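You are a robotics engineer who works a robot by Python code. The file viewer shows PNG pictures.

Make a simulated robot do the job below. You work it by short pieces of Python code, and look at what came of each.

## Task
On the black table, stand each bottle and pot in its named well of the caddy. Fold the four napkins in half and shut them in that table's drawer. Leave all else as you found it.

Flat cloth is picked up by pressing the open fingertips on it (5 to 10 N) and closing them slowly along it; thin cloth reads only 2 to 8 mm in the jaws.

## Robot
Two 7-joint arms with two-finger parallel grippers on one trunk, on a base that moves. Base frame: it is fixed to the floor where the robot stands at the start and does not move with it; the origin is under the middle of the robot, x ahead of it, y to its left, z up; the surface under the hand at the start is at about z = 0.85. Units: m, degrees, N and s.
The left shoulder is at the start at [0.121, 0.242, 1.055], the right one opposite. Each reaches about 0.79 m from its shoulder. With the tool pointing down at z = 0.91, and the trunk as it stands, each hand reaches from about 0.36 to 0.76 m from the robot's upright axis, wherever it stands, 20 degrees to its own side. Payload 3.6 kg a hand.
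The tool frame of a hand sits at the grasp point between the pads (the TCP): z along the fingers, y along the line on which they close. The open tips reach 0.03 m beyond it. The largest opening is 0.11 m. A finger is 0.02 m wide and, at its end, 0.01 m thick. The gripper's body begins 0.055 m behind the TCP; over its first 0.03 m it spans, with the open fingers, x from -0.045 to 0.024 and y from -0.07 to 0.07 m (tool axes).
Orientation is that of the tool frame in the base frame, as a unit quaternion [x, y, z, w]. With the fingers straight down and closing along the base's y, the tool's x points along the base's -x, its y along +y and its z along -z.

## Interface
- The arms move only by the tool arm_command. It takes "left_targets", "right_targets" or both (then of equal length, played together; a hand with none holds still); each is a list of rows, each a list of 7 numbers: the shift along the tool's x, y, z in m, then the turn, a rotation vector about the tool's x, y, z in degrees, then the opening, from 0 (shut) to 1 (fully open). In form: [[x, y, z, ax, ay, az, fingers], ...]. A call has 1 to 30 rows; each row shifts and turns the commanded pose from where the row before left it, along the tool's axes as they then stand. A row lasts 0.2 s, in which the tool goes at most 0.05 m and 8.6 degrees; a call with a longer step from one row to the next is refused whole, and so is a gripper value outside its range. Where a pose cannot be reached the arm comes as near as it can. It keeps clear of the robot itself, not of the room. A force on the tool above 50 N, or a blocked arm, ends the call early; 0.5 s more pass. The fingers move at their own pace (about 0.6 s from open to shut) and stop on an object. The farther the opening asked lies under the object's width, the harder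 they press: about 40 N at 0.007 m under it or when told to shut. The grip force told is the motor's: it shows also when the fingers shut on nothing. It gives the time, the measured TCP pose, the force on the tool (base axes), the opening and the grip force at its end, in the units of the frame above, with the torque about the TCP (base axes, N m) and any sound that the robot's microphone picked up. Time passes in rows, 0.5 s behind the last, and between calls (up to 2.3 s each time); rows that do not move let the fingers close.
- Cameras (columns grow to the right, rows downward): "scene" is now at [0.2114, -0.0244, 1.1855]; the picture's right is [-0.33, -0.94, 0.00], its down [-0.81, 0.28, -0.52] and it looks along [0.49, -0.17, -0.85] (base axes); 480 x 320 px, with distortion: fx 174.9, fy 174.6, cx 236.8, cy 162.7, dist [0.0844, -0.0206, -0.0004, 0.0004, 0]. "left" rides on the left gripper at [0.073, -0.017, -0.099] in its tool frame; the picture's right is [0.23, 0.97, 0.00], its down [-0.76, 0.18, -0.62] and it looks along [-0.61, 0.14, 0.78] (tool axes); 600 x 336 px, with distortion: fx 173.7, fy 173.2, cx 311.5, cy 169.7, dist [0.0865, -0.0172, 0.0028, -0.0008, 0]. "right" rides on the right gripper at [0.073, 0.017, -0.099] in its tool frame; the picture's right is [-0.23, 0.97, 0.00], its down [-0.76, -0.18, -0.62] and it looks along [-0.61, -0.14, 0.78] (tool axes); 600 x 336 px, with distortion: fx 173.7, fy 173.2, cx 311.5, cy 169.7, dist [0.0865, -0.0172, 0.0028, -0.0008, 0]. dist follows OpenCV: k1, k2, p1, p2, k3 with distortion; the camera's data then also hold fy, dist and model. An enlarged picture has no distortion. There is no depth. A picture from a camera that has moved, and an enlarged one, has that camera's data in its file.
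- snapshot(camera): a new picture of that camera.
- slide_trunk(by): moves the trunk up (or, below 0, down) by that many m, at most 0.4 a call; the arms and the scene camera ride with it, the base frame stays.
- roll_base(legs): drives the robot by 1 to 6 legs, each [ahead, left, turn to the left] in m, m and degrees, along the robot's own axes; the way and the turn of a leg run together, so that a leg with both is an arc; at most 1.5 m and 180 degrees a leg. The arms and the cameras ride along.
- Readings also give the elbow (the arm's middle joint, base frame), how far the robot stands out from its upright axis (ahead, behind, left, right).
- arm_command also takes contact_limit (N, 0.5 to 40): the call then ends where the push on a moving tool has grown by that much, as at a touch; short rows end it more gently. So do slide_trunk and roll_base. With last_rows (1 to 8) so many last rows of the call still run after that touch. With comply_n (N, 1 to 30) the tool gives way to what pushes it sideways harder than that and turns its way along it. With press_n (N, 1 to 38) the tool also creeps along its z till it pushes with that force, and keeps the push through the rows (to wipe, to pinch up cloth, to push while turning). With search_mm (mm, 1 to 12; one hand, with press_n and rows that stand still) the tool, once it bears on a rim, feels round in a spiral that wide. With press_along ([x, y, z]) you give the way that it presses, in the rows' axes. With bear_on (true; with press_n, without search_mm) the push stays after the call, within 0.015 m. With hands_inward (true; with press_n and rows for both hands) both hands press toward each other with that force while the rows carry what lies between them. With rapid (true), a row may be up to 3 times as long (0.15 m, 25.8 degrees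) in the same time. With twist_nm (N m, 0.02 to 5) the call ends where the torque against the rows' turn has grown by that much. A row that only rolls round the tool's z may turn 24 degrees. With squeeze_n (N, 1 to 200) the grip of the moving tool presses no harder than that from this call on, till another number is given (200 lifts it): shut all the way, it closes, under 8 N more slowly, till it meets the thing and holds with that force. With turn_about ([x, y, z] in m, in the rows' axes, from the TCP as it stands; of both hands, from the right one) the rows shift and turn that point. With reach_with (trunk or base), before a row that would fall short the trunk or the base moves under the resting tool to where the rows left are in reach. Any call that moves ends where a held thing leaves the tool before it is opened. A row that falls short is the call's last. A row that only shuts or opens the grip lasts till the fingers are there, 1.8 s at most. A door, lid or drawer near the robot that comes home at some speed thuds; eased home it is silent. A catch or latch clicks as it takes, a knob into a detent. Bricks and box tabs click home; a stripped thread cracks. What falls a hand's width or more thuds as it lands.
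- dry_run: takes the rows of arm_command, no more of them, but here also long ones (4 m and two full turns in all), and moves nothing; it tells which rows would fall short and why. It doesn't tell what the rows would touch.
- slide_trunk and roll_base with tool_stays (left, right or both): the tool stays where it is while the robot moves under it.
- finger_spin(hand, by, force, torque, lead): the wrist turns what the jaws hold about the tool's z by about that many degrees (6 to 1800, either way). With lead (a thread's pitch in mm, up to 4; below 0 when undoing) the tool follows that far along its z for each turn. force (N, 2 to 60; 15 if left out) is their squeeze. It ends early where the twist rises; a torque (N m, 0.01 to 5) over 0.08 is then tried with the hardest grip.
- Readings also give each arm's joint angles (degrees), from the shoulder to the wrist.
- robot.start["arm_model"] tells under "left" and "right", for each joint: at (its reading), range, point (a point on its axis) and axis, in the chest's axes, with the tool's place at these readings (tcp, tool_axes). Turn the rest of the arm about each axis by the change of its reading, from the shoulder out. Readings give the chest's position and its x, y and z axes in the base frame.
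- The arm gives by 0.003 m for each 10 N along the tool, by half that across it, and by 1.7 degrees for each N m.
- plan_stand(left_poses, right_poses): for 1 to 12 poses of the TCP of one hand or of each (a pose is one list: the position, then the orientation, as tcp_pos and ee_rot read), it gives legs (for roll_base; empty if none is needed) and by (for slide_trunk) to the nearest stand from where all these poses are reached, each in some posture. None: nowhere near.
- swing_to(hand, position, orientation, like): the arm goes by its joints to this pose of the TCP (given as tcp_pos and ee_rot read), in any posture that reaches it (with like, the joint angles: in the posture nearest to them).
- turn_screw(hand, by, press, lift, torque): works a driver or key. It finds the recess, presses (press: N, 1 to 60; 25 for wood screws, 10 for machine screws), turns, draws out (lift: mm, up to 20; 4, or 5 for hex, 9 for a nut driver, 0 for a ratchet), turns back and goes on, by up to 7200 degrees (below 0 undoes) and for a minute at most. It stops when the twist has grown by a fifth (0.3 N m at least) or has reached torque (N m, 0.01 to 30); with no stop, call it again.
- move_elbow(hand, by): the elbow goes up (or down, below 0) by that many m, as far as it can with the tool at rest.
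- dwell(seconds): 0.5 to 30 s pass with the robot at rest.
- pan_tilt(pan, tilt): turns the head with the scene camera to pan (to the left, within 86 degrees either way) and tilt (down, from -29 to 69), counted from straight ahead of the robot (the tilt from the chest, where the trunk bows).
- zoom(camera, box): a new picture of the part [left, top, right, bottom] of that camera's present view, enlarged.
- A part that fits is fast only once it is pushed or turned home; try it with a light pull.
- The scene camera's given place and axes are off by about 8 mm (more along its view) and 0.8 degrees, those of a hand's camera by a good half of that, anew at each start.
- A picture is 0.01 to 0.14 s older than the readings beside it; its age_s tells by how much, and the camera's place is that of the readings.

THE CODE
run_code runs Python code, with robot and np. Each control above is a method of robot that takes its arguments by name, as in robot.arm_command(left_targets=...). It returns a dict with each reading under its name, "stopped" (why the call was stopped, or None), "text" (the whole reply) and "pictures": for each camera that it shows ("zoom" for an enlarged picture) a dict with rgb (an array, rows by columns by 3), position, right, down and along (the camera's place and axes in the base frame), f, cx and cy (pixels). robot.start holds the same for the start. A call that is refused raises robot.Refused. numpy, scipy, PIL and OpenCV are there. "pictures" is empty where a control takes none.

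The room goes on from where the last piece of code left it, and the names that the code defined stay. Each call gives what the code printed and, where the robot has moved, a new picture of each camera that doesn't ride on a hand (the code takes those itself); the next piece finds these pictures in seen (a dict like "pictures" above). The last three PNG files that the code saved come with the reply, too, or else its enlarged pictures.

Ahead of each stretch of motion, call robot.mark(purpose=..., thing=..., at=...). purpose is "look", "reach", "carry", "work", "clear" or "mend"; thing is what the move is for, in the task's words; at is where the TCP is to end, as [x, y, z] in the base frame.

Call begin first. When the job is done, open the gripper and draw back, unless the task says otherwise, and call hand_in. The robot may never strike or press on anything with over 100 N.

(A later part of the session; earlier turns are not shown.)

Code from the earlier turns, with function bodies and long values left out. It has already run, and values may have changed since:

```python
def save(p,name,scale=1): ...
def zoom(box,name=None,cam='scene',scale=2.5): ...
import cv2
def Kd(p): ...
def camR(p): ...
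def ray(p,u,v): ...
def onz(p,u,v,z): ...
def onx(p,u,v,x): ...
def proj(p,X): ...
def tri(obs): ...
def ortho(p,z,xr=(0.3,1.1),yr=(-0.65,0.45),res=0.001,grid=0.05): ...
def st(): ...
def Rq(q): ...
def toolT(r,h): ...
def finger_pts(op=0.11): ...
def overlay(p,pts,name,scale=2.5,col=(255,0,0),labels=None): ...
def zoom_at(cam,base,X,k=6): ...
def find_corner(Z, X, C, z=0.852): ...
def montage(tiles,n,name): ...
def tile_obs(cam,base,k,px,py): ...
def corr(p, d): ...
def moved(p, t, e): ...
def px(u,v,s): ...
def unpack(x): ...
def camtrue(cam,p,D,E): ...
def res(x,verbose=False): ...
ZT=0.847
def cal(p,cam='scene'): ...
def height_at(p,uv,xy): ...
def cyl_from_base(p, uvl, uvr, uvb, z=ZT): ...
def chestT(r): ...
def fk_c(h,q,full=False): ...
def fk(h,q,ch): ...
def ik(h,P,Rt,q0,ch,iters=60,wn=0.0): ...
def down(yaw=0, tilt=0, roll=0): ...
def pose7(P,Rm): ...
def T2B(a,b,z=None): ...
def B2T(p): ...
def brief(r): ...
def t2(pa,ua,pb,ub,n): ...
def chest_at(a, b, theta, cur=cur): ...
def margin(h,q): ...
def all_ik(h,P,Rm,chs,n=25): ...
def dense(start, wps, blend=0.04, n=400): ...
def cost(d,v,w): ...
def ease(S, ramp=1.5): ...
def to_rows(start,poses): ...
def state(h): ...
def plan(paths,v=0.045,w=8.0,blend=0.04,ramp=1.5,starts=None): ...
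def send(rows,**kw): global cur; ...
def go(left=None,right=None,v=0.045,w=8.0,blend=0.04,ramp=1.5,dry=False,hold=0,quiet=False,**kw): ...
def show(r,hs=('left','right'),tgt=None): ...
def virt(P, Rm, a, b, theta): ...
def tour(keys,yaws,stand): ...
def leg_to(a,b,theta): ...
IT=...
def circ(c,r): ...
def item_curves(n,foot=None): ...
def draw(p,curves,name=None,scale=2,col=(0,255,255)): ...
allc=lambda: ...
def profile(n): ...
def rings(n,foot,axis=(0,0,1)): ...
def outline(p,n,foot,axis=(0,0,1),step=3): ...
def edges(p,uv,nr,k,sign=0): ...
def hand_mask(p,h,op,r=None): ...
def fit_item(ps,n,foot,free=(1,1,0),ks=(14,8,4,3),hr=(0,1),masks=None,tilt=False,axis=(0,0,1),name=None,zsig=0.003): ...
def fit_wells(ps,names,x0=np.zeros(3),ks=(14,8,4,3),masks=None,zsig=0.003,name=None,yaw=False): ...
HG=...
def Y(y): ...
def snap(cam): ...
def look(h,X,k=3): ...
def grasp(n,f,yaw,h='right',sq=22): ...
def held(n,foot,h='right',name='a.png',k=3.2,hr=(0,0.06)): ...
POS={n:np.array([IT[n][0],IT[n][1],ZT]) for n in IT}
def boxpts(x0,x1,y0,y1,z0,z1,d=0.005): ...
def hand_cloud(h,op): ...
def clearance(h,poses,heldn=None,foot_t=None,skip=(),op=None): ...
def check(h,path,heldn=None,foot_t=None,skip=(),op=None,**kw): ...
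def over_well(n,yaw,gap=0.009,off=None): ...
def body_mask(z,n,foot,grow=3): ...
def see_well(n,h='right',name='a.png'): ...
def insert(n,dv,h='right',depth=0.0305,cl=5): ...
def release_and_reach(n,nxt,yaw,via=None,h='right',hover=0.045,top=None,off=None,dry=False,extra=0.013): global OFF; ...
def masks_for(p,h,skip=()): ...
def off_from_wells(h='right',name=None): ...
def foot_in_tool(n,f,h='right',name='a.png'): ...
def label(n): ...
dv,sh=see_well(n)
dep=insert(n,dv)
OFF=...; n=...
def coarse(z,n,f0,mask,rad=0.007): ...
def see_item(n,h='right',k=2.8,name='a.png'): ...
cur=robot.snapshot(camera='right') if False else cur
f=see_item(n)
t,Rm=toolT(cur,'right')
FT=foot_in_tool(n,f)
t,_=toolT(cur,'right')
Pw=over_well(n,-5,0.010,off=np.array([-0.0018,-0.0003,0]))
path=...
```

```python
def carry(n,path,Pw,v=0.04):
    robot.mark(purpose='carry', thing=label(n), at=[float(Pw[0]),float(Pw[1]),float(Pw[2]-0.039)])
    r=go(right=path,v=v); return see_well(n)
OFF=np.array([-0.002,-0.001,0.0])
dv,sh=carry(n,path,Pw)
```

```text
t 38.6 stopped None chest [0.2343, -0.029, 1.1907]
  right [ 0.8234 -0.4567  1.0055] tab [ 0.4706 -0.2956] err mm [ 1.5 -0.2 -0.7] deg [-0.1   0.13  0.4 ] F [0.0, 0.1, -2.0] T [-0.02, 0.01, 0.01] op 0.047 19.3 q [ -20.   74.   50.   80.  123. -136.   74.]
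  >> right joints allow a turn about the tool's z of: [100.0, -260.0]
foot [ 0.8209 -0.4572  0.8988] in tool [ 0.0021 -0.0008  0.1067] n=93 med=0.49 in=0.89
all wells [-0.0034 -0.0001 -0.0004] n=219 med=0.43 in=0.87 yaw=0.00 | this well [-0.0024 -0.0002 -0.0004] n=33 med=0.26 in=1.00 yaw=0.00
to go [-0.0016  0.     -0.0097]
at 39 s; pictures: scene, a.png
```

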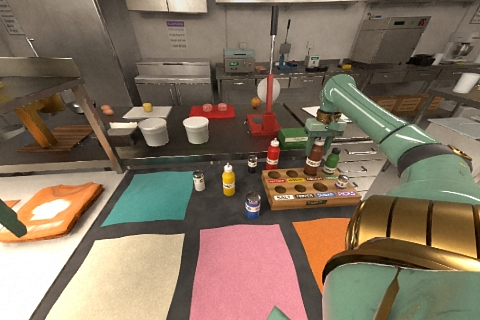

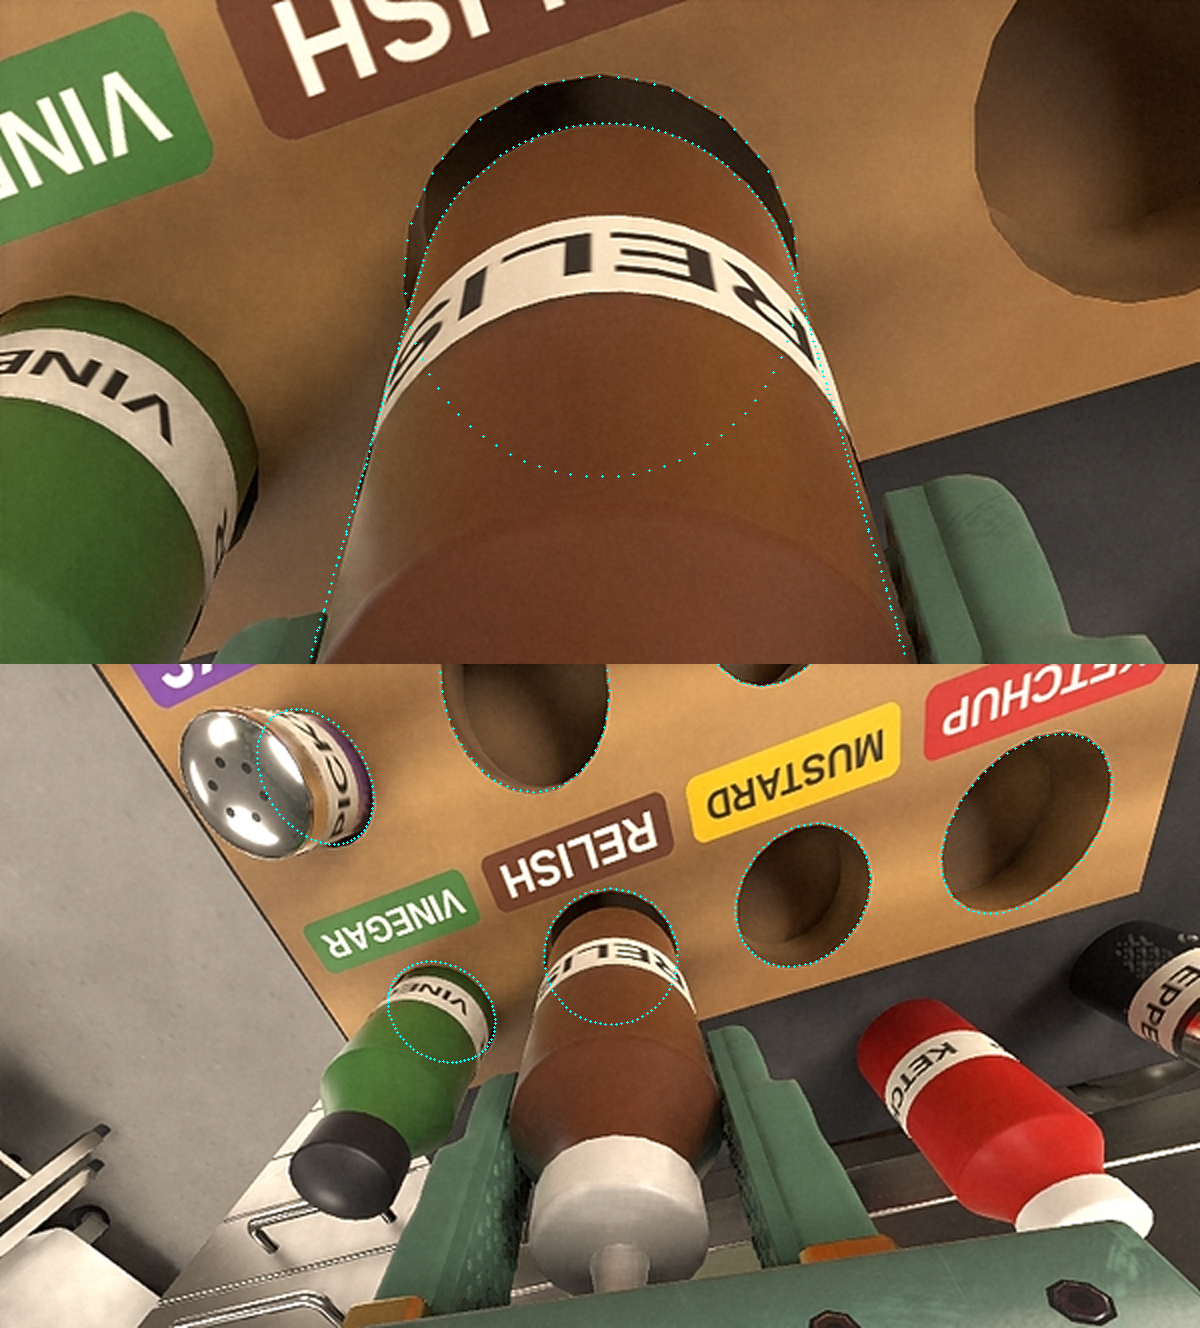

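```python
IT['mustard'][3]=0.085; HG['mustard']=0.098
dep=insert(n,dv)
if dep>0.026:
    OFF=np.array([-0.002,-0.002,0.0])
    r=release_and_reach('relish','mustard',8,extra=0.011)
    if r: n='mustard'; OFF=np.array([-0.0015,-0.004,0.0]); f=see_item(n)
```

```text
t 41.4 stopped stopped in row 10 (right hand): the force on the tool changed by as much as was asked; the commanded pose now lies on the row's line, as far along as the tool got chest [0.2341, -0.0288, 1.1906]
  right [ 0.8224 -0.457   0.9676] tab [ 0.4696 -0.296 ]  F [-0.1, -0.2, -0.4] T [-0.05, -0.02, 0.01] op 0.047 19.2 q [ -17.   70.   44.   80.  116. -130.   69.]
  >> right joints allow a turn about the tool's z of: [110.0, -250.0]
  >> stopped in row 10 (right hand): the force on the tool changed by as much as was asked; the commanded pose now lies on the row's line, as far along as the tool got
moved [-0.001  -0.0003 -0.0379] foot depth in the well 0.02820783844442787
clearance {'vinegar': (0.0111, 0.0), 'mustard': (0.0091, 13.0), 'relish': (0.0031, 0.0)}
12 every row is in reach
t 45.3 stopped None chest [0.2343, -0.0288, 1.1912]
  right [ 0.8306 -0.131   1.0318] tab [0.4335 0.0281] err mm [ 0.6 -0.3  0.8] deg [-0.    0.34 -0.09] F [-0.1, 0.0, 0.0] T [0.0, -0.01, 0.01] op 0.0691 0.2 q [-48. 117.  50.  93. 134. -97.  87.]
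  >> right joints allow a turn about the tool's z of: [120.0, -260.0]
mustard foot (told) [ 0.8292 -0.1319  0.847 ] offset [-0.0028 -0.0032  0.    ] n=142 med=0.40 in=0.90
at 45 s; pictures: scene, a.png
```

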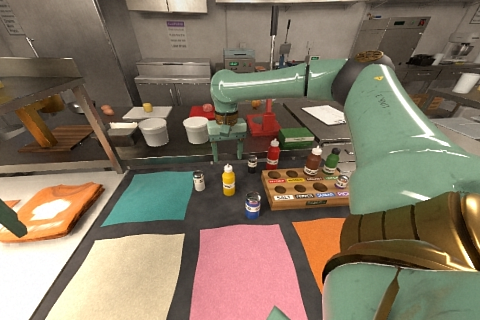

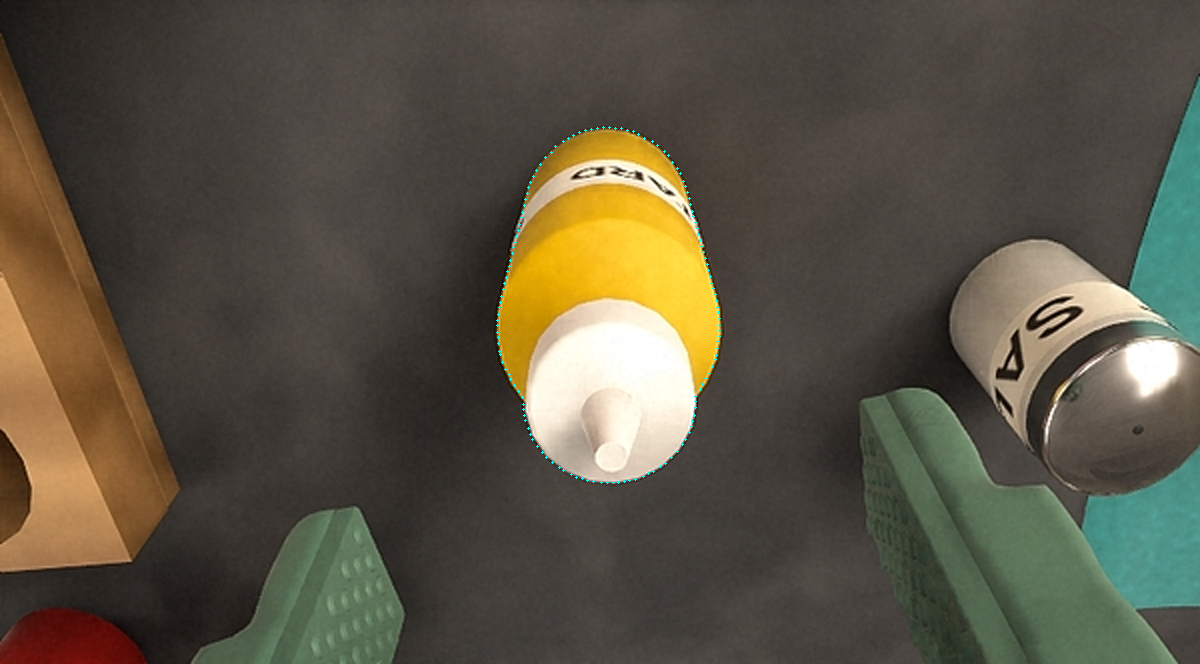

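```python
def check(h,path,heldn=None,foot_t=None,skip=(),op=None,minc=0.008,**kw):
    starts,out=plan({h:path},**kw); c=clearance(h,[starts[h]]+out[h],heldn,foot_t,skip,op); print('clearance',c)
    rows=to_rows(starts[h],out[h]); r=robot.dry_run(**{h+'_targets':rows[:30]}); print(len(rows),'rows;',r['text'])
    return 'every row is in reach' in r['text'] and all(v[0]>=minc for v in c.values())
r=grasp(n,f,8)
FT=foot_in_tool(n,f,name='b.png')
OFF=np.array([-0.0022,-0.001,0.0])
t,_=toolT(cur,'right'); Pw=over_well(n,-5,0.010)
path=[(t+[0,0,0.072],None,None,0.03),(Pw+[0,0,0.02],Y(-5),None,0.015),(Pw,Y(-5),None)]
if check('right',path,n,FT,op=0.044,v=0.04) and abs(cur['right_opening']-0.044)<0.003:
    dv,sh=carry(n,path,Pw)
```

```text
t 47.9 stopped None chest [0.2338, -0.0288, 1.1925]
  right [ 0.8292 -0.1319  0.9455] tab [0.4322 0.027 ] err mm [ 0.  -0.   0.5] deg [0.11 0.   0.03] F [-0.5, 1.3, 1.5] T [0.08, 0.05, 0.0] op 0.0428 19.8 q [-54. 120.  41.  93. 125. -77.  80.]
  >> right joints allow a turn about the tool's z of: [120.0, -250.0]
foot [ 0.829  -0.1324  0.847 ] n=84 med=0.31 in=0.98 in tool [ 0.0002 -0.0007  0.0985]
clearance {'relish': (0.0185, 10.0), 'caddy': (0.01, 10.0)}
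10 rows; every row is in reach
t 50.3 stopped None chest [0.2346, -0.0287, 1.1902]
  right [ 0.8288 -0.3865  0.9975] tab [ 0.4664 -0.2253] err mm [-0.8 -0.5 -0.5] deg [-0.11  0.01  0.06] F [0.0, 0.0, -1.4] T [0.01, 0.02, 0.01] op 0.0428 19.8 q [ -20.   78.   41.   88.  124. -126.   81.]
  >> right joints allow a turn about the tool's z of: [90.0, -270.0]
foot [ 0.8287 -0.3873  0.899 ] in tool [-0.     -0.0006  0.0985] n=93 med=0.38 in=0.98
all wells [-0.0036 -0.0005 -0.0006] n=226 med=0.45 in=0.87 yaw=0.00 | this well [-0.0027 -0.0002 -0.0006] n=31 med=0.33 in=1.00 yaw=0.00
to go [ 0.0002  0.0014 -0.0101]
at 50 s; pictures: scene, b.png, a.png
```

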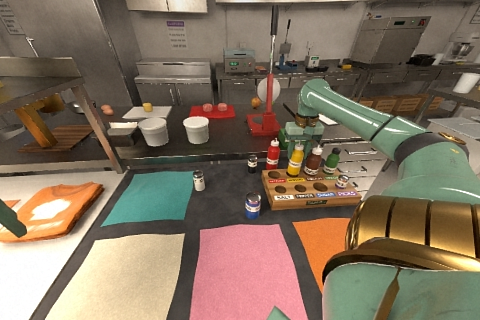

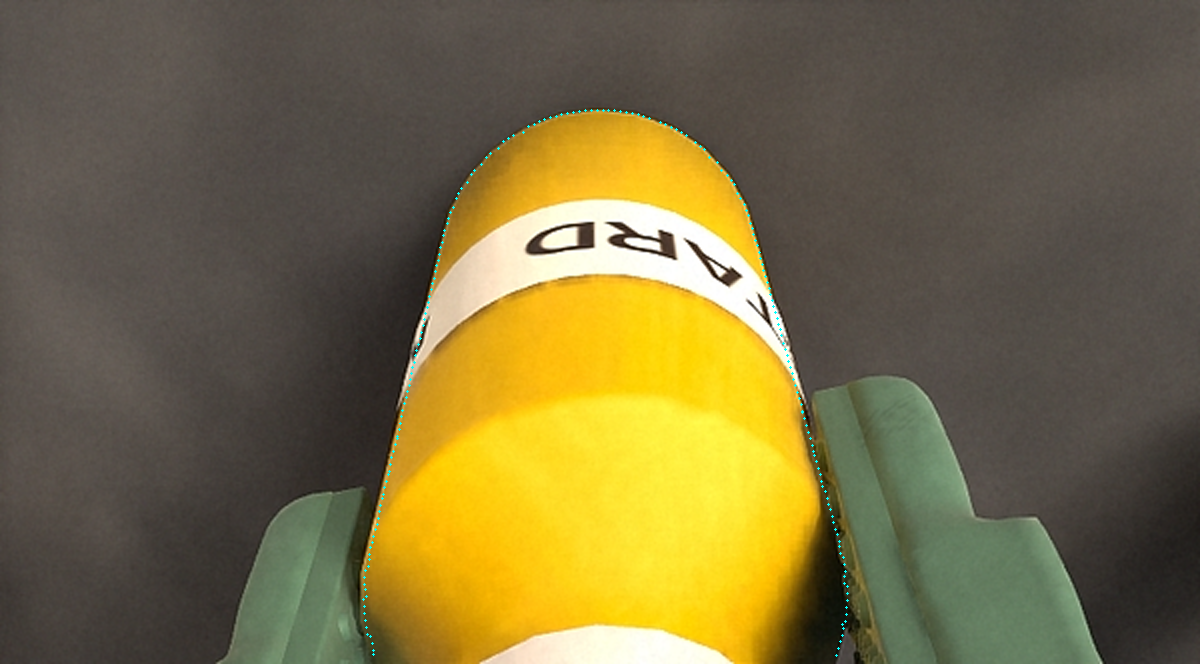

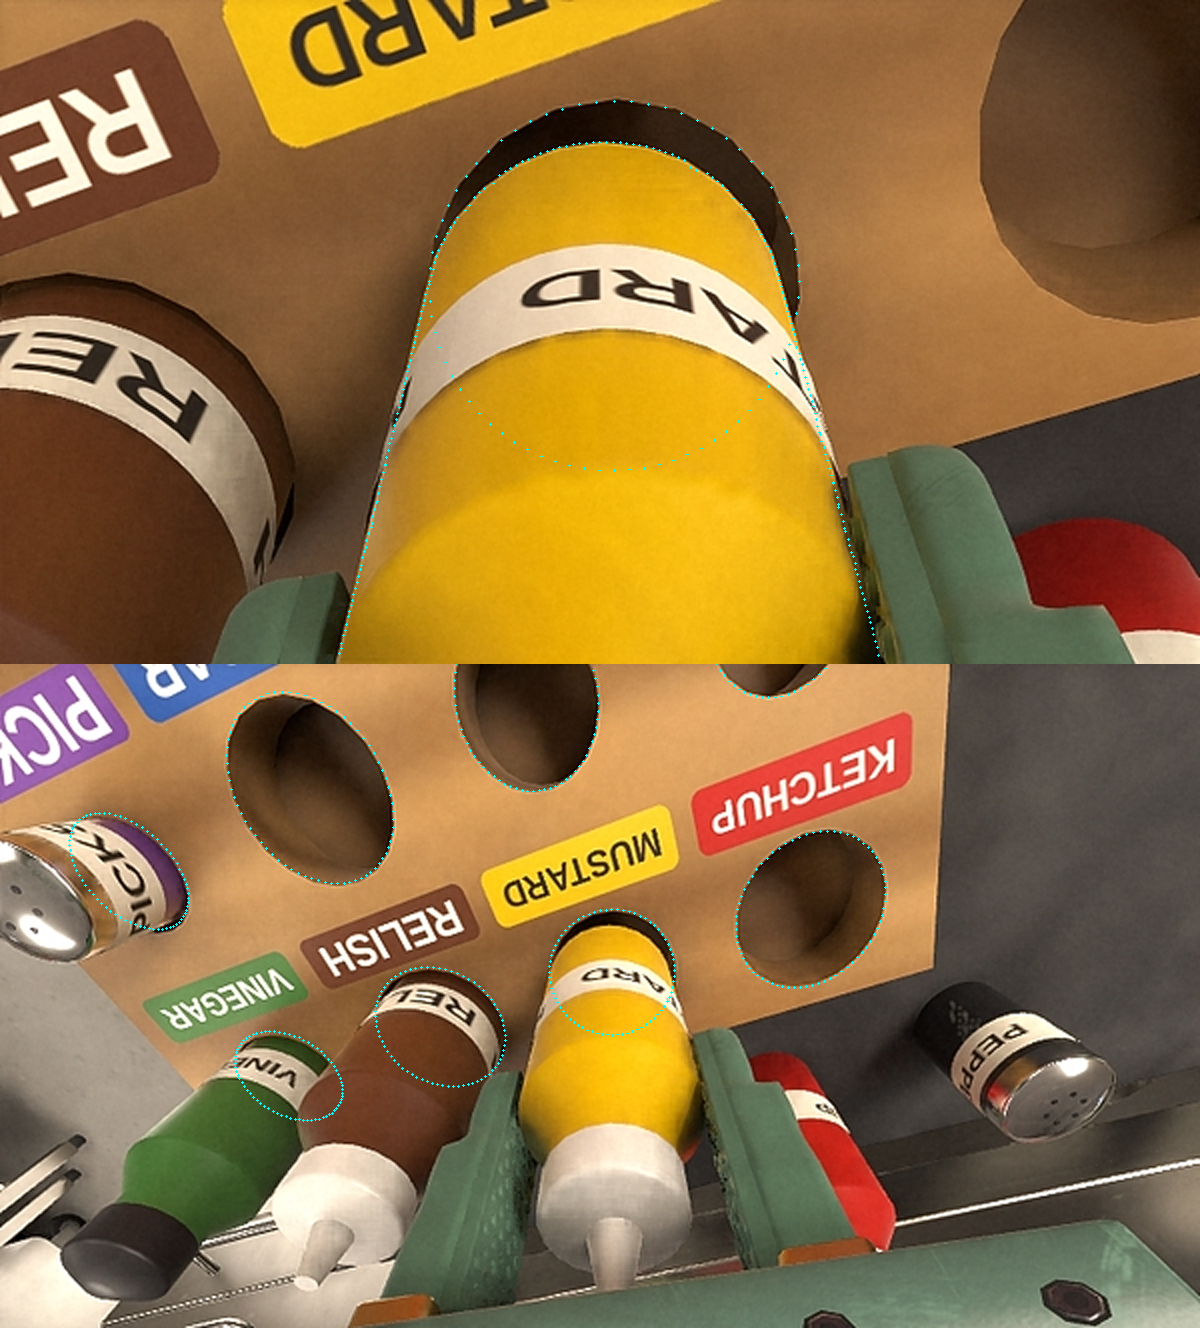

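```python
dep=insert(n,dv)
if dep>0.026:
    OFF=np.array([-0.0025,-0.002,0.0])
    r=release_and_reach('mustard','ketchup',0,extra=0.011)
    if r: n='ketchup'; OFF=np.array([-0.002,-0.004,0.0]); f=see_item(n)
```

```text
t 53.1 stopped stopped in row 10 (right hand): the force on the tool changed by as much as was asked; the commanded pose now lies on the row's line, as far along as the tool got chest [0.2343, -0.0287, 1.1902]
  right [ 0.8295 -0.385   0.9594] tab [ 0.4669 -0.2237]  F [-0.1, -0.2, -0.7] T [0.0, -0.02, 0.01] op 0.0428 20.1 q [ -19.   77.   34.   87.  118. -117.   76.]
  >> right joints allow a turn about the tool's z of: [100.0, -270.0]
  >> stopped in row 10 (right hand): the force on the tool changed by as much as was asked; the commanded pose now lies on the row's line, as far along as the tool got
moved [ 0.0007  0.0015 -0.0381] foot depth in the well 0.027999440605052106
clearance {'mustard': (0.0029, 0.0), 'relish': (0.0071, 0.0), 'ketchup': (0.0086, 8.0), 'pepper': (0.0293, 8.0), 'caddy': (0.0398, 0.0)}
7 every row is in reach
t 55.8 stopped None chest [0.2346, -0.0284, 1.1902]
  right [ 0.9301 -0.3477  1.046 ] tab [ 0.5615 -0.1731] err mm [-0.1 -1.   0. ] deg [-0.01 -0.11 -0.35] F [-0.1, 0.1, 0.0] T [-0.02, -0.01, 0.01] op 0.0739 0.1 q [ -44.  112.   38.   54.  142. -103.   53.]
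  >> right joints allow a turn about the tool's z of: [130.0, -230.0]
ketchup foot (told) [ 0.9322 -0.3484  0.847 ] offset [-0.0005 -0.0037  0.    ] n=154 med=0.65 in=0.60
at 56 s; pictures: scene, a.png
```

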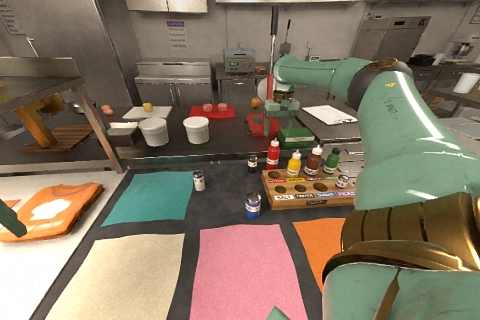

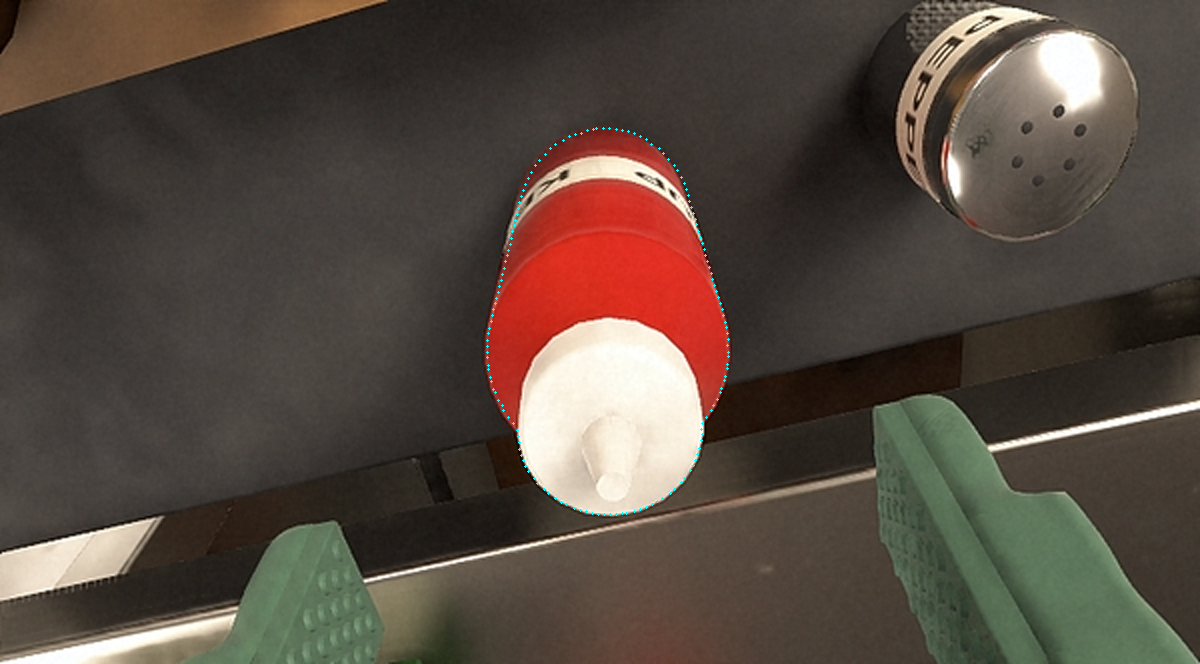

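```python
r=grasp(n,f,0)
FT=foot_in_tool(n,f,name='b.png')
OFF=np.array([-0.0025,-0.0008,0.0])
t,_=toolT(cur,'right'); Pw=over_well(n,-3,0.010)
path=[(t+[0,0,0.07],None,None,0.02),(Pw+[0,0,0.018],Y(-3),None,0.015),(Pw,Y(-3),None)]
if check('right',path,n,FT,op=0.048,v=0.035) and abs(cur['right_opening']-0.048)<0.003:
    dv,sh=carry(n,path,Pw,v=0.035)
```

```text
t 58.8 stopped None chest [0.2344, -0.0286, 1.1899]
  right [ 0.9318 -0.3484  0.9533] tab [ 0.5633 -0.1736] err mm [-0.4  0.   0.3] deg [0.35 0.09 0.  ] F [-0.3, -0.1, 1.4] T [-0.05, 0.03, 0.01] op 0.0473 18.7 q [-60. 112.  42.  53. 140. -87.  44.]
  >> right joints allow a turn about the tool's z of: [140.0, -220.0]
foot [ 0.9314 -0.3487  0.847 ] n=81 med=0.36 in=0.89 in tool [ 0.0001 -0.001   0.1063]
clearance {'mustard': (0.0248, 7.0), 'caddy': (0.01, 7.0)}
7 rows; every row is in reach
t 61.1 stopped None chest [0.2346, -0.0288, 1.1898]
  right [ 0.8396 -0.3122  1.0051] tab [ 0.467  -0.1502] err mm [-0.2  1.6 -0.7] deg [ 0.11 -0.01  0.25] F [-0.1, 0.0, -2.0] T [0.0, -0.01, 0.01] op 0.047 19.3 q [ -26.   92.   35.   91.  127. -110.   82.]
  >> right joints allow a turn about the tool's z of: [90.0, -250.0]
foot [ 0.839  -0.313   0.8988] in tool [ 0.0004 -0.0011  0.1063] n=94 med=0.40 in=0.93
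all wells [-0.0037 -0.0019 -0.0007] n=197 med=0.32 in=0.93 yaw=0.00 | this well [-0.0038 -0.0015 -0.0007] n=28 med=0.29 in=1.00 yaw=0.00
to go [-0.0008 -0.0025 -0.01  ]
at 61 s; pictures: scene, b.png, a.png
```

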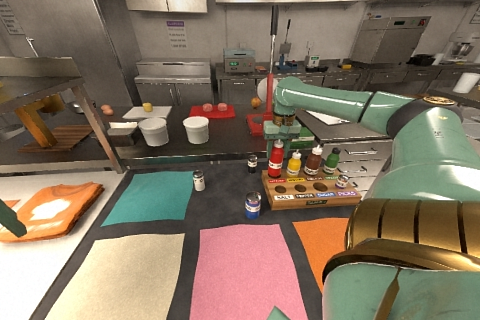

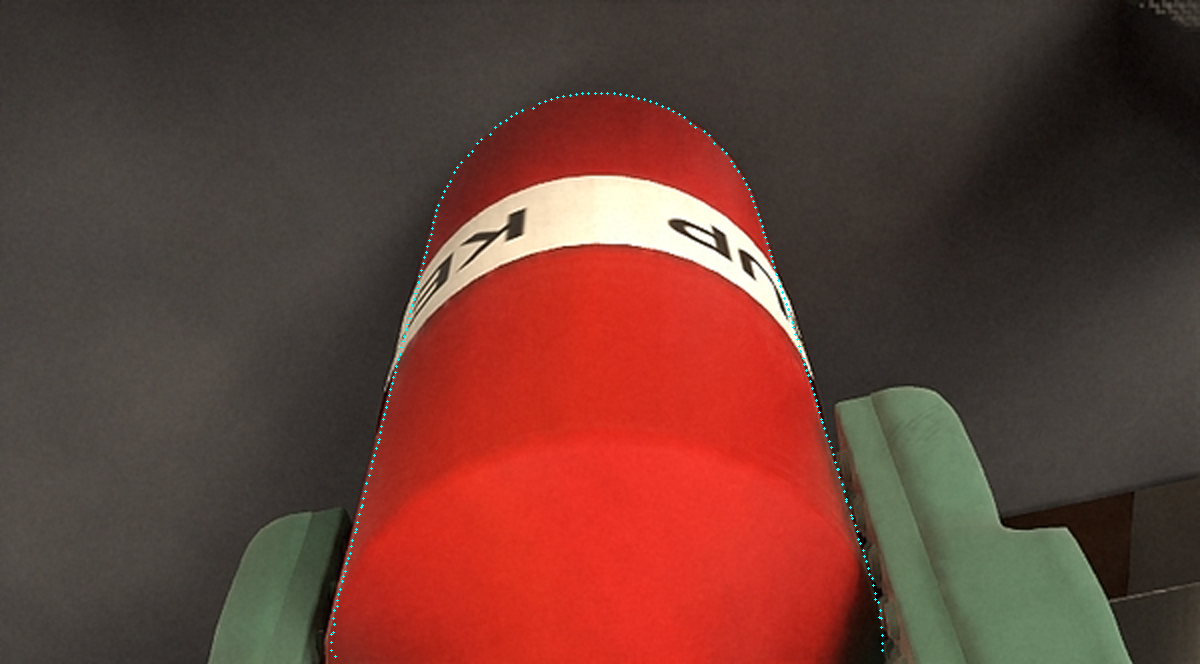

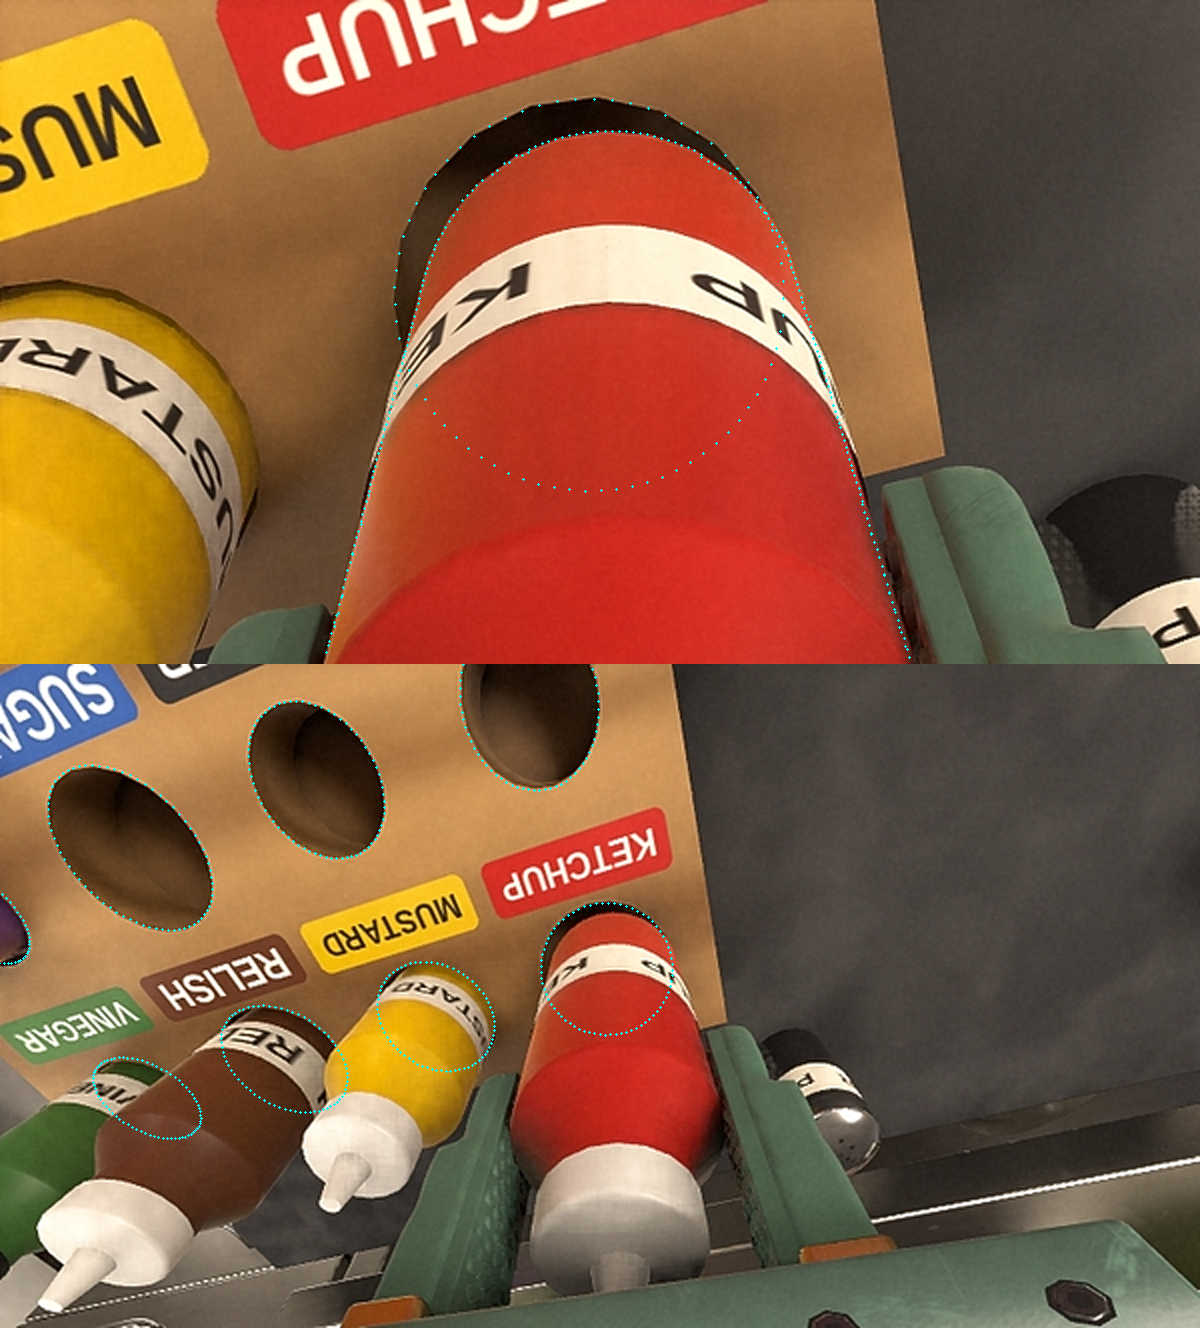

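```python
for k in('sugar','pepper','salt'): IT[k][6]-=0.002
dep=insert(n,dv)
if dep>0.026:
    OFF=np.array([-0.003,-0.002,0.0])
    r=release_and_reach('ketchup','sugar',5,extra=0.011)
    if r: n='sugar'; OFF=np.array([-0.002,-0.003,0.0]); f=see_item(n)
```

```text
t 63.9 stopped stopped in row 10 (right hand): the force on the tool changed by as much as was asked; the commanded pose now lies on the row's line, as far along as the tool got chest [0.2345, -0.0287, 1.1898]
  right [ 0.8395 -0.3149  0.9664] tab [ 0.4673 -0.1529]  F [0.2, -0.5, -1.2] T [0.0, 0.0, 0.01] op 0.047 19.4 q [ -30.   92.   31.   90.  122. -100.   77.]
  >> right joints allow a turn about the tool's z of: [90.0, -250.0]
  >> stopped in row 10 (right hand): the force on the tool changed by as much as was asked; the commanded pose now lies on the row's line, as far along as the tool got
moved [-0.0001 -0.0027 -0.0387] foot depth in the well 0.028696291650801786
clearance {'mustard': (0.0103, 0.0), 'ketchup': (0.0044, 0.0), 'sugar': (0.009, 11.0), 'caddy': (0.0302, 11.0)}
10 every row is in reach
t 66.9 stopped None chest [0.2345, -0.0285, 1.1899]
  right [ 0.7093 -0.1876  0.9797] tab [ 0.321  -0.0444] err mm [-1.2 -0.3 -0.3] deg [-0.11  0.35  0.16] F [-0.2, -0.1, -0.1] T [0.02, -0.02, 0.01] op 0.0706 0.0 q [ -25.   95.   28.  126.  121. -100.  106.]
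  >> right joints allow a turn about the tool's z of: [110.0, -280.0]
sugar foot (told) [ 0.7108 -0.1873  0.847 ] offset [-0.0027 -0.002   0.    ] n=166 med=0.57 in=0.66
at 67 s; pictures: scene, a.png
```

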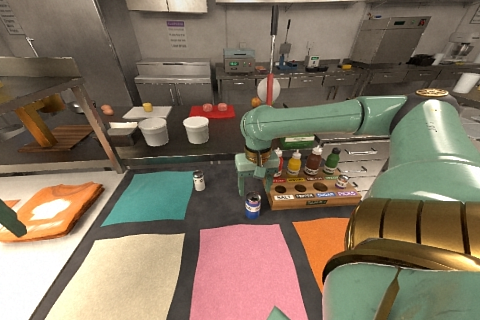

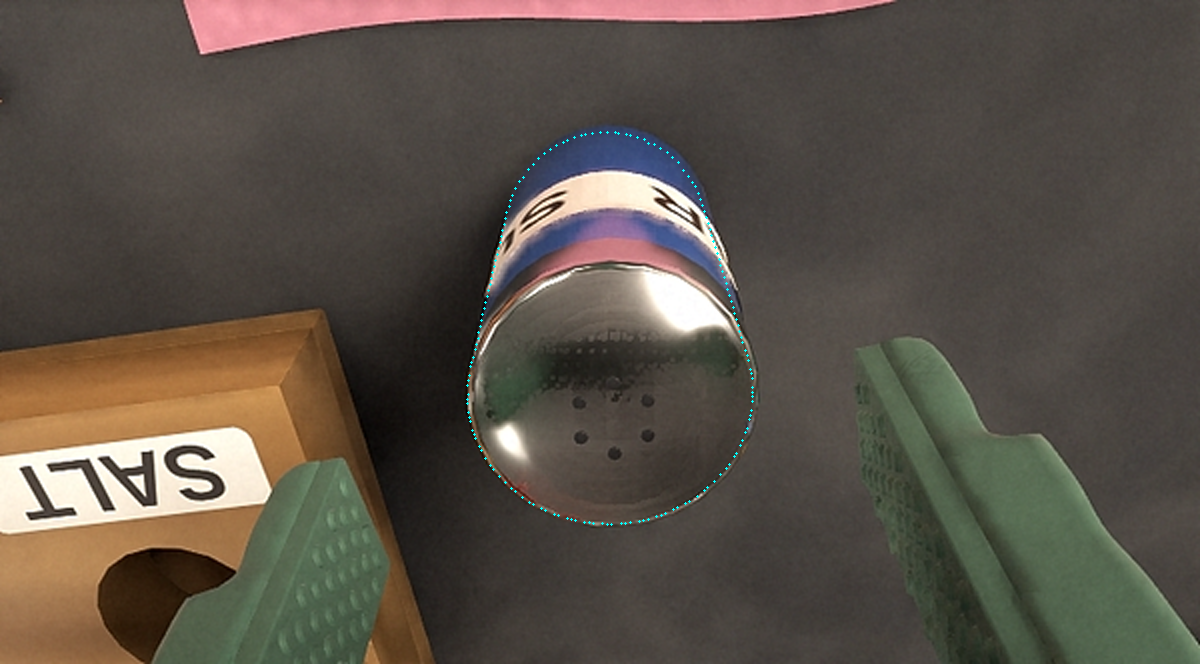

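```python
IT['sugar'][6]+=0.002
f=f+[-0.0006,0.0003,0]
r=grasp(n,f,5)
FT=foot_in_tool(n,f,name='b.png')
OFF=np.array([-0.0022,0.0005,0.0])
t,_=toolT(cur,'right'); Pw=over_well(n,-3,0.010)
path=[(t+[0,0,0.072],None,None,0.025),(T2B(0.365,-0.22,t[2]+0.072),Y(-1),None,0.05),(Pw+[0,0,0.018],Y(-3),None,0.015),(Pw,Y(-3),None)]
if check('right',path,n,FT,op=0.046,v=0.04) and abs(cur['right_opening']-0.046)<0.003:
    dv,sh=carry(n,path,Pw,v=0.04)
```

```text
t 69.5 stopped None chest [0.2349, -0.0282, 1.1881]
  right [ 0.7109 -0.1874  0.9344] tab [ 0.3226 -0.044 ] err mm [ 0.7 -0.4  0.4] deg [ 0.22 -0.23 -0.06] F [0.1, 1.7, 1.3] T [0.08, 0.03, 0.01] op 0.0451 20.1 q [-33.  97.  26. 125. 111. -88. 102.]
  >> right joints allow a turn about the tool's z of: [70.0, -270.0]
foot [ 0.7095 -0.1869  0.847 ] n=89 med=0.28 in=0.90 in tool [0.0018 0.0001 0.0874]
clearance {'relish': (0.0352, 10.0), 'picks': (0.0333, 10.0), 'caddy': (0.01, 10.0)}
10 rows; every row is in reach
t 71.9 stopped None chest [0.2346, -0.0288, 1.1901]
  right [ 0.7405 -0.4451  0.988 ] tab [ 0.3869 -0.2953] err mm [0.6 0.8 1.1] deg [-0.35 -0.08  0.25] F [-0.1, -0.1, -1.6] T [0.01, -0.01, 0.01] op 0.0451 19.1 q [ -39.   60.   68.  103.  128. -141.   83.]
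  >> right joints allow a turn about the tool's z of: [100.0, -270.0]
foot [ 0.739  -0.4453  0.9006] in tool [0.0016 0.     0.0874] n=98 med=0.50 in=0.79
all wells [-0.0031  0.0012 -0.0003] n=169 med=0.33 in=0.93 yaw=0.00 | this well [-0.0023  0.0009 -0.0003] n=34 med=0.30 in=0.97 yaw=0.00
to go [-0.001   0.0002 -0.0114]
at 72 s; pictures: scene, b.png, a.png
```

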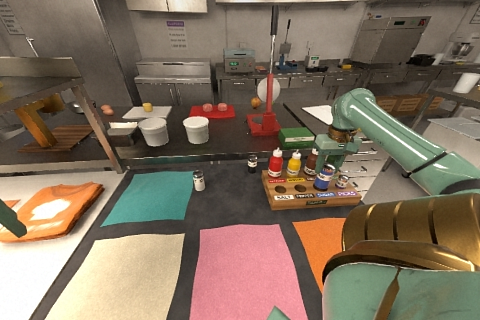

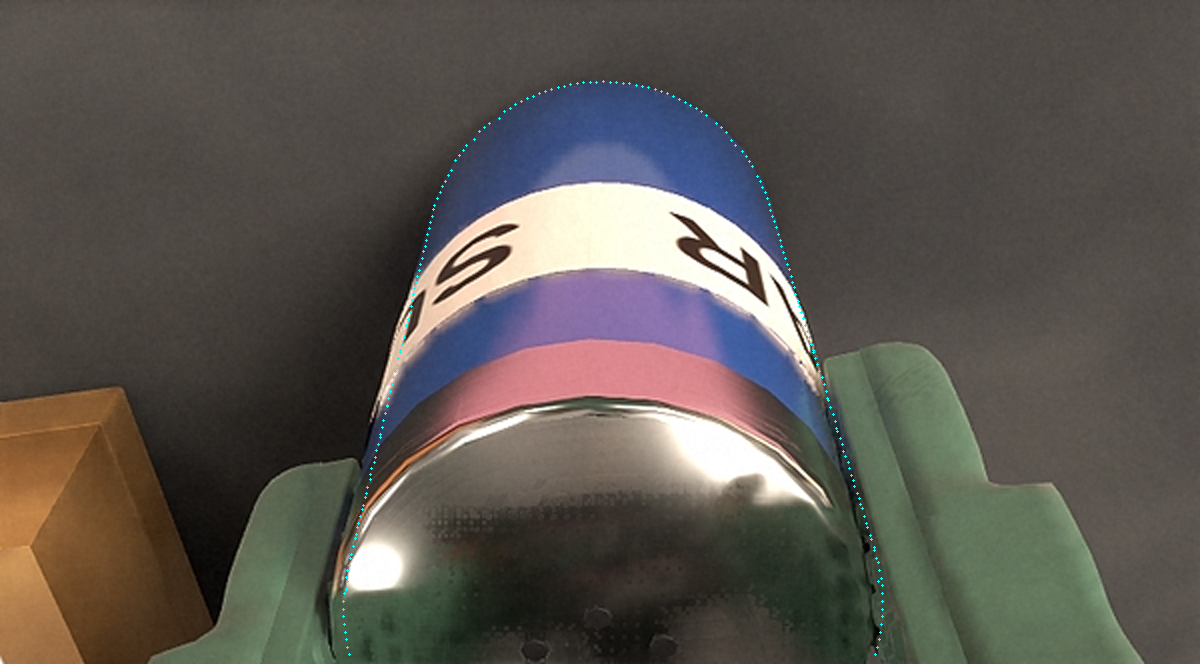

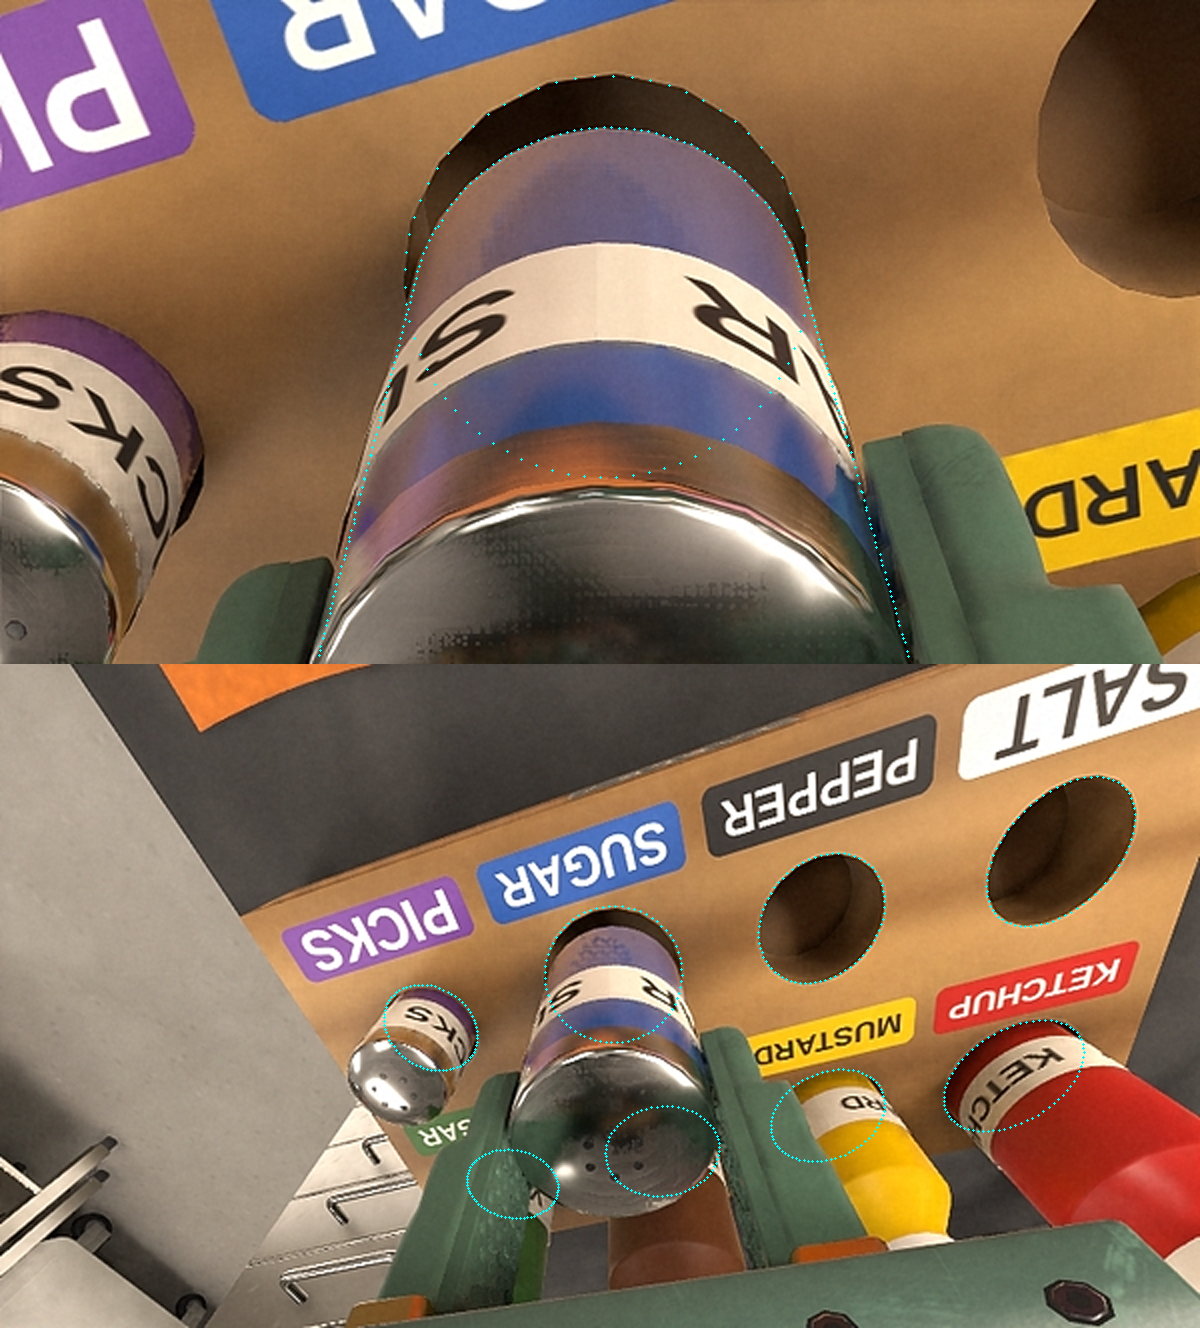

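```python
dep=insert(n,dv)
if dep>0.026:
    OFF=np.array([-0.0025,0.0,0.0])
    r=release_and_reach('sugar','pepper',4,extra=0.011,top=1.065,dry=True)
```

```text
t 74.7 stopped stopped in row 10 (right hand): the force on the tool changed by as much as was asked; the commanded pose now lies on the row's line, as far along as the tool got chest [0.2342, -0.0287, 1.1901]
  right [ 0.7388 -0.4447  0.9483] tab [ 0.3851 -0.2952]  F [0.1, 0.1, -1.4] T [-0.01, 0.02, 0.02] op 0.0451 20.0 q [ -34.   56.   61.  103.  119. -136.   78.]
  >> right joints allow a turn about the tool's z of: [100.0, -260.0]
  >> stopped in row 10 (right hand): the force on the tool changed by as much as was asked; the commanded pose now lies on the row's line, as far along as the tool got
moved [-0.0017  0.0004 -0.0397] foot depth in the well 0.028298473283734138
clearance {'vinegar': (0.0302, 0.0), 'mustard': (0.0329, 0.0), 'relish': (0.0234, 0.0), 'ketchup': (0.0273, 6.7), 'pepper': (0.009, 13.0), 'sugar': (0.0042, 0.0), 'picks': (0.0169, 0.0), 'caddy': (0.0286, 0.0)}
12 every row is in reach
at 75 s; pictures: scene
```

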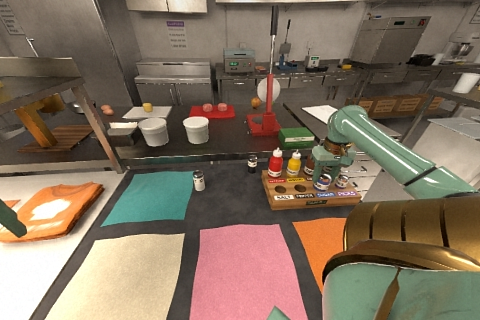

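```python
r=release_and_reach('sugar','pepper',4,extra=0.011,top=1.065)
if r: n='pepper'; OFF=np.array([-0.001,-0.004,0.0]); f=see_item(n)
```

```text
clearance {'vinegar': (0.0302, 0.0), 'mustard': (0.0329, 0.0), 'relish': (0.0234, 0.0), 'ketchup': (0.0273, 6.7), 'pepper': (0.009, 13.0), 'sugar': (0.0042, 0.0), 'picks': (0.0169, 0.0), 'caddy': (0.0286, 0.0)}
12 every row is in reach
t 78.1 stopped None chest [0.2345, -0.0288, 1.1905]
  right [ 0.9325 -0.2548  0.9712] tab [ 0.5513 -0.0807] err mm [ 1.3 -2.   0.2] deg [ 0.12  0.23 -0.44] F [0.1, 0.1, -0.1] T [-0.02, 0.03, 0.01] op 0.063 0.0 q [-60. 118.  45.  60. 138. -88.  55.]
  >> right joints allow a turn about the tool's z of: [130.0, -230.0]
pepper foot (told) [ 0.9324 -0.2567  0.847 ] offset [-0.0013 -0.0039  0.    ] n=143 med=0.65 in=0.62
at 78 s; pictures: scene, a.png
```

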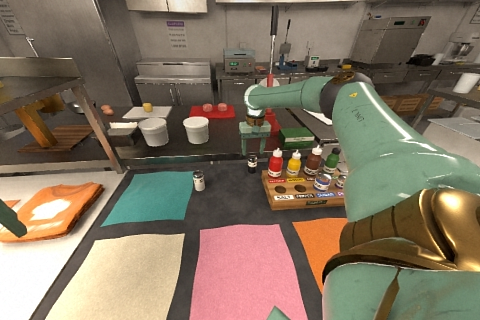

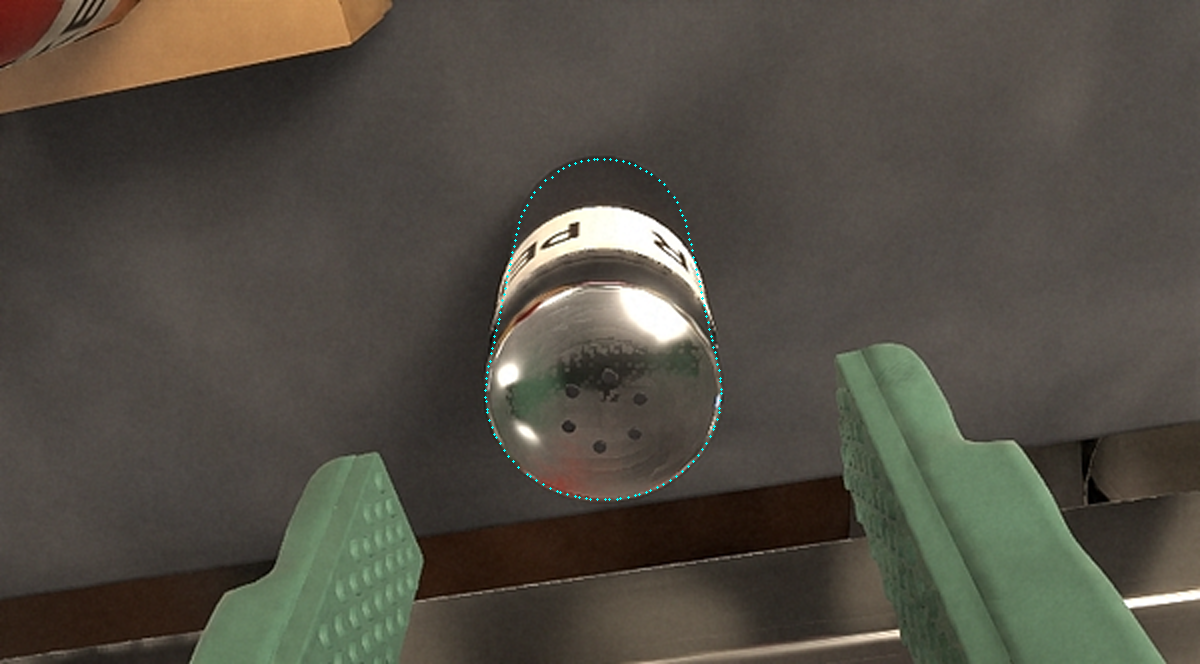

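```python
r=grasp(n,f,4)
FT=foot_in_tool(n,f,name='b.png')
OFF=np.array([-0.0028,0.0,0.0])
t,_=toolT(cur,'right'); Pw=over_well(n,-3,0.010)
path=[(t+[0,0,0.045],None,None,0.025),(T2B(0.48,-0.052,t[2]+0.072),None,None,0.04),(T2B(0.375,-0.075,t[2]+0.072),Y(0),None,0.05),(Pw+[0,0,0.018],Y(-3),None,0.015),(Pw,Y(-3),None)]
if check('right',path,n,FT,op=0.038,v=0.04) and abs(cur['right_opening']-0.038)<0.003 and np.abs(FT[:2]).max()<0.004:
    dv,sh=carry(n,path,Pw,v=0.04)
```

```text
t 80.5 stopped None chest [0.2345, -0.0287, 1.1898]
  right [ 0.9324 -0.2561  0.9264] tab [ 0.5513 -0.082 ] err mm [0.  0.6 0.4] deg [-0.35 -0.22  0.25] F [1.2, -0.4, 1.8] T [-0.19, -0.06, 0.03] op 0.0374 19.9 q [-64. 120.  40.  59. 139. -79.  50.]
  >> right joints allow a turn about the tool's z of: [130.0, -220.0]
foot [ 0.9315 -0.257   0.847 ] n=83 med=0.18 in=0.96 in tool [ 0.0012 -0.0005  0.0794]
clearance {'ketchup': (0.0396, 3.7), 'sugar': (0.0218, 11.0), 'caddy': (0.01, 11.0)}
11 rows; every row is in reach
t 83.1 stopped None chest [0.2343, -0.0289, 1.1907]
  right [ 0.7487 -0.3738  0.9776] tab [ 0.3853 -0.2236] err mm [-0.1  0.4 -1.3] deg [ 0.11 -0.01  0.13] F [0.0, -0.1, -0.9] T [0.02, 0.0, 0.02] op 0.0372 19.0 q [ -29.   63.   54.  109.  128. -140.   95.]
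  >> right joints allow a turn about the tool's z of: [90.0, -280.0]
foot [ 0.7475 -0.3738  0.8982] in tool [ 0.0012 -0.0004  0.0794] n=95 med=0.36 in=0.87
all wells [-0.0031  0.0012 -0.001 ] n=95 med=0.20 in=0.95 yaw=0.00 | this well [-0.0026  0.0008 -0.001 ] n=35 med=0.35 in=0.97 yaw=0.00
to go [ 0.0003  0.0001 -0.0097]
at 83 s; pictures: scene, b.png, a.png
```

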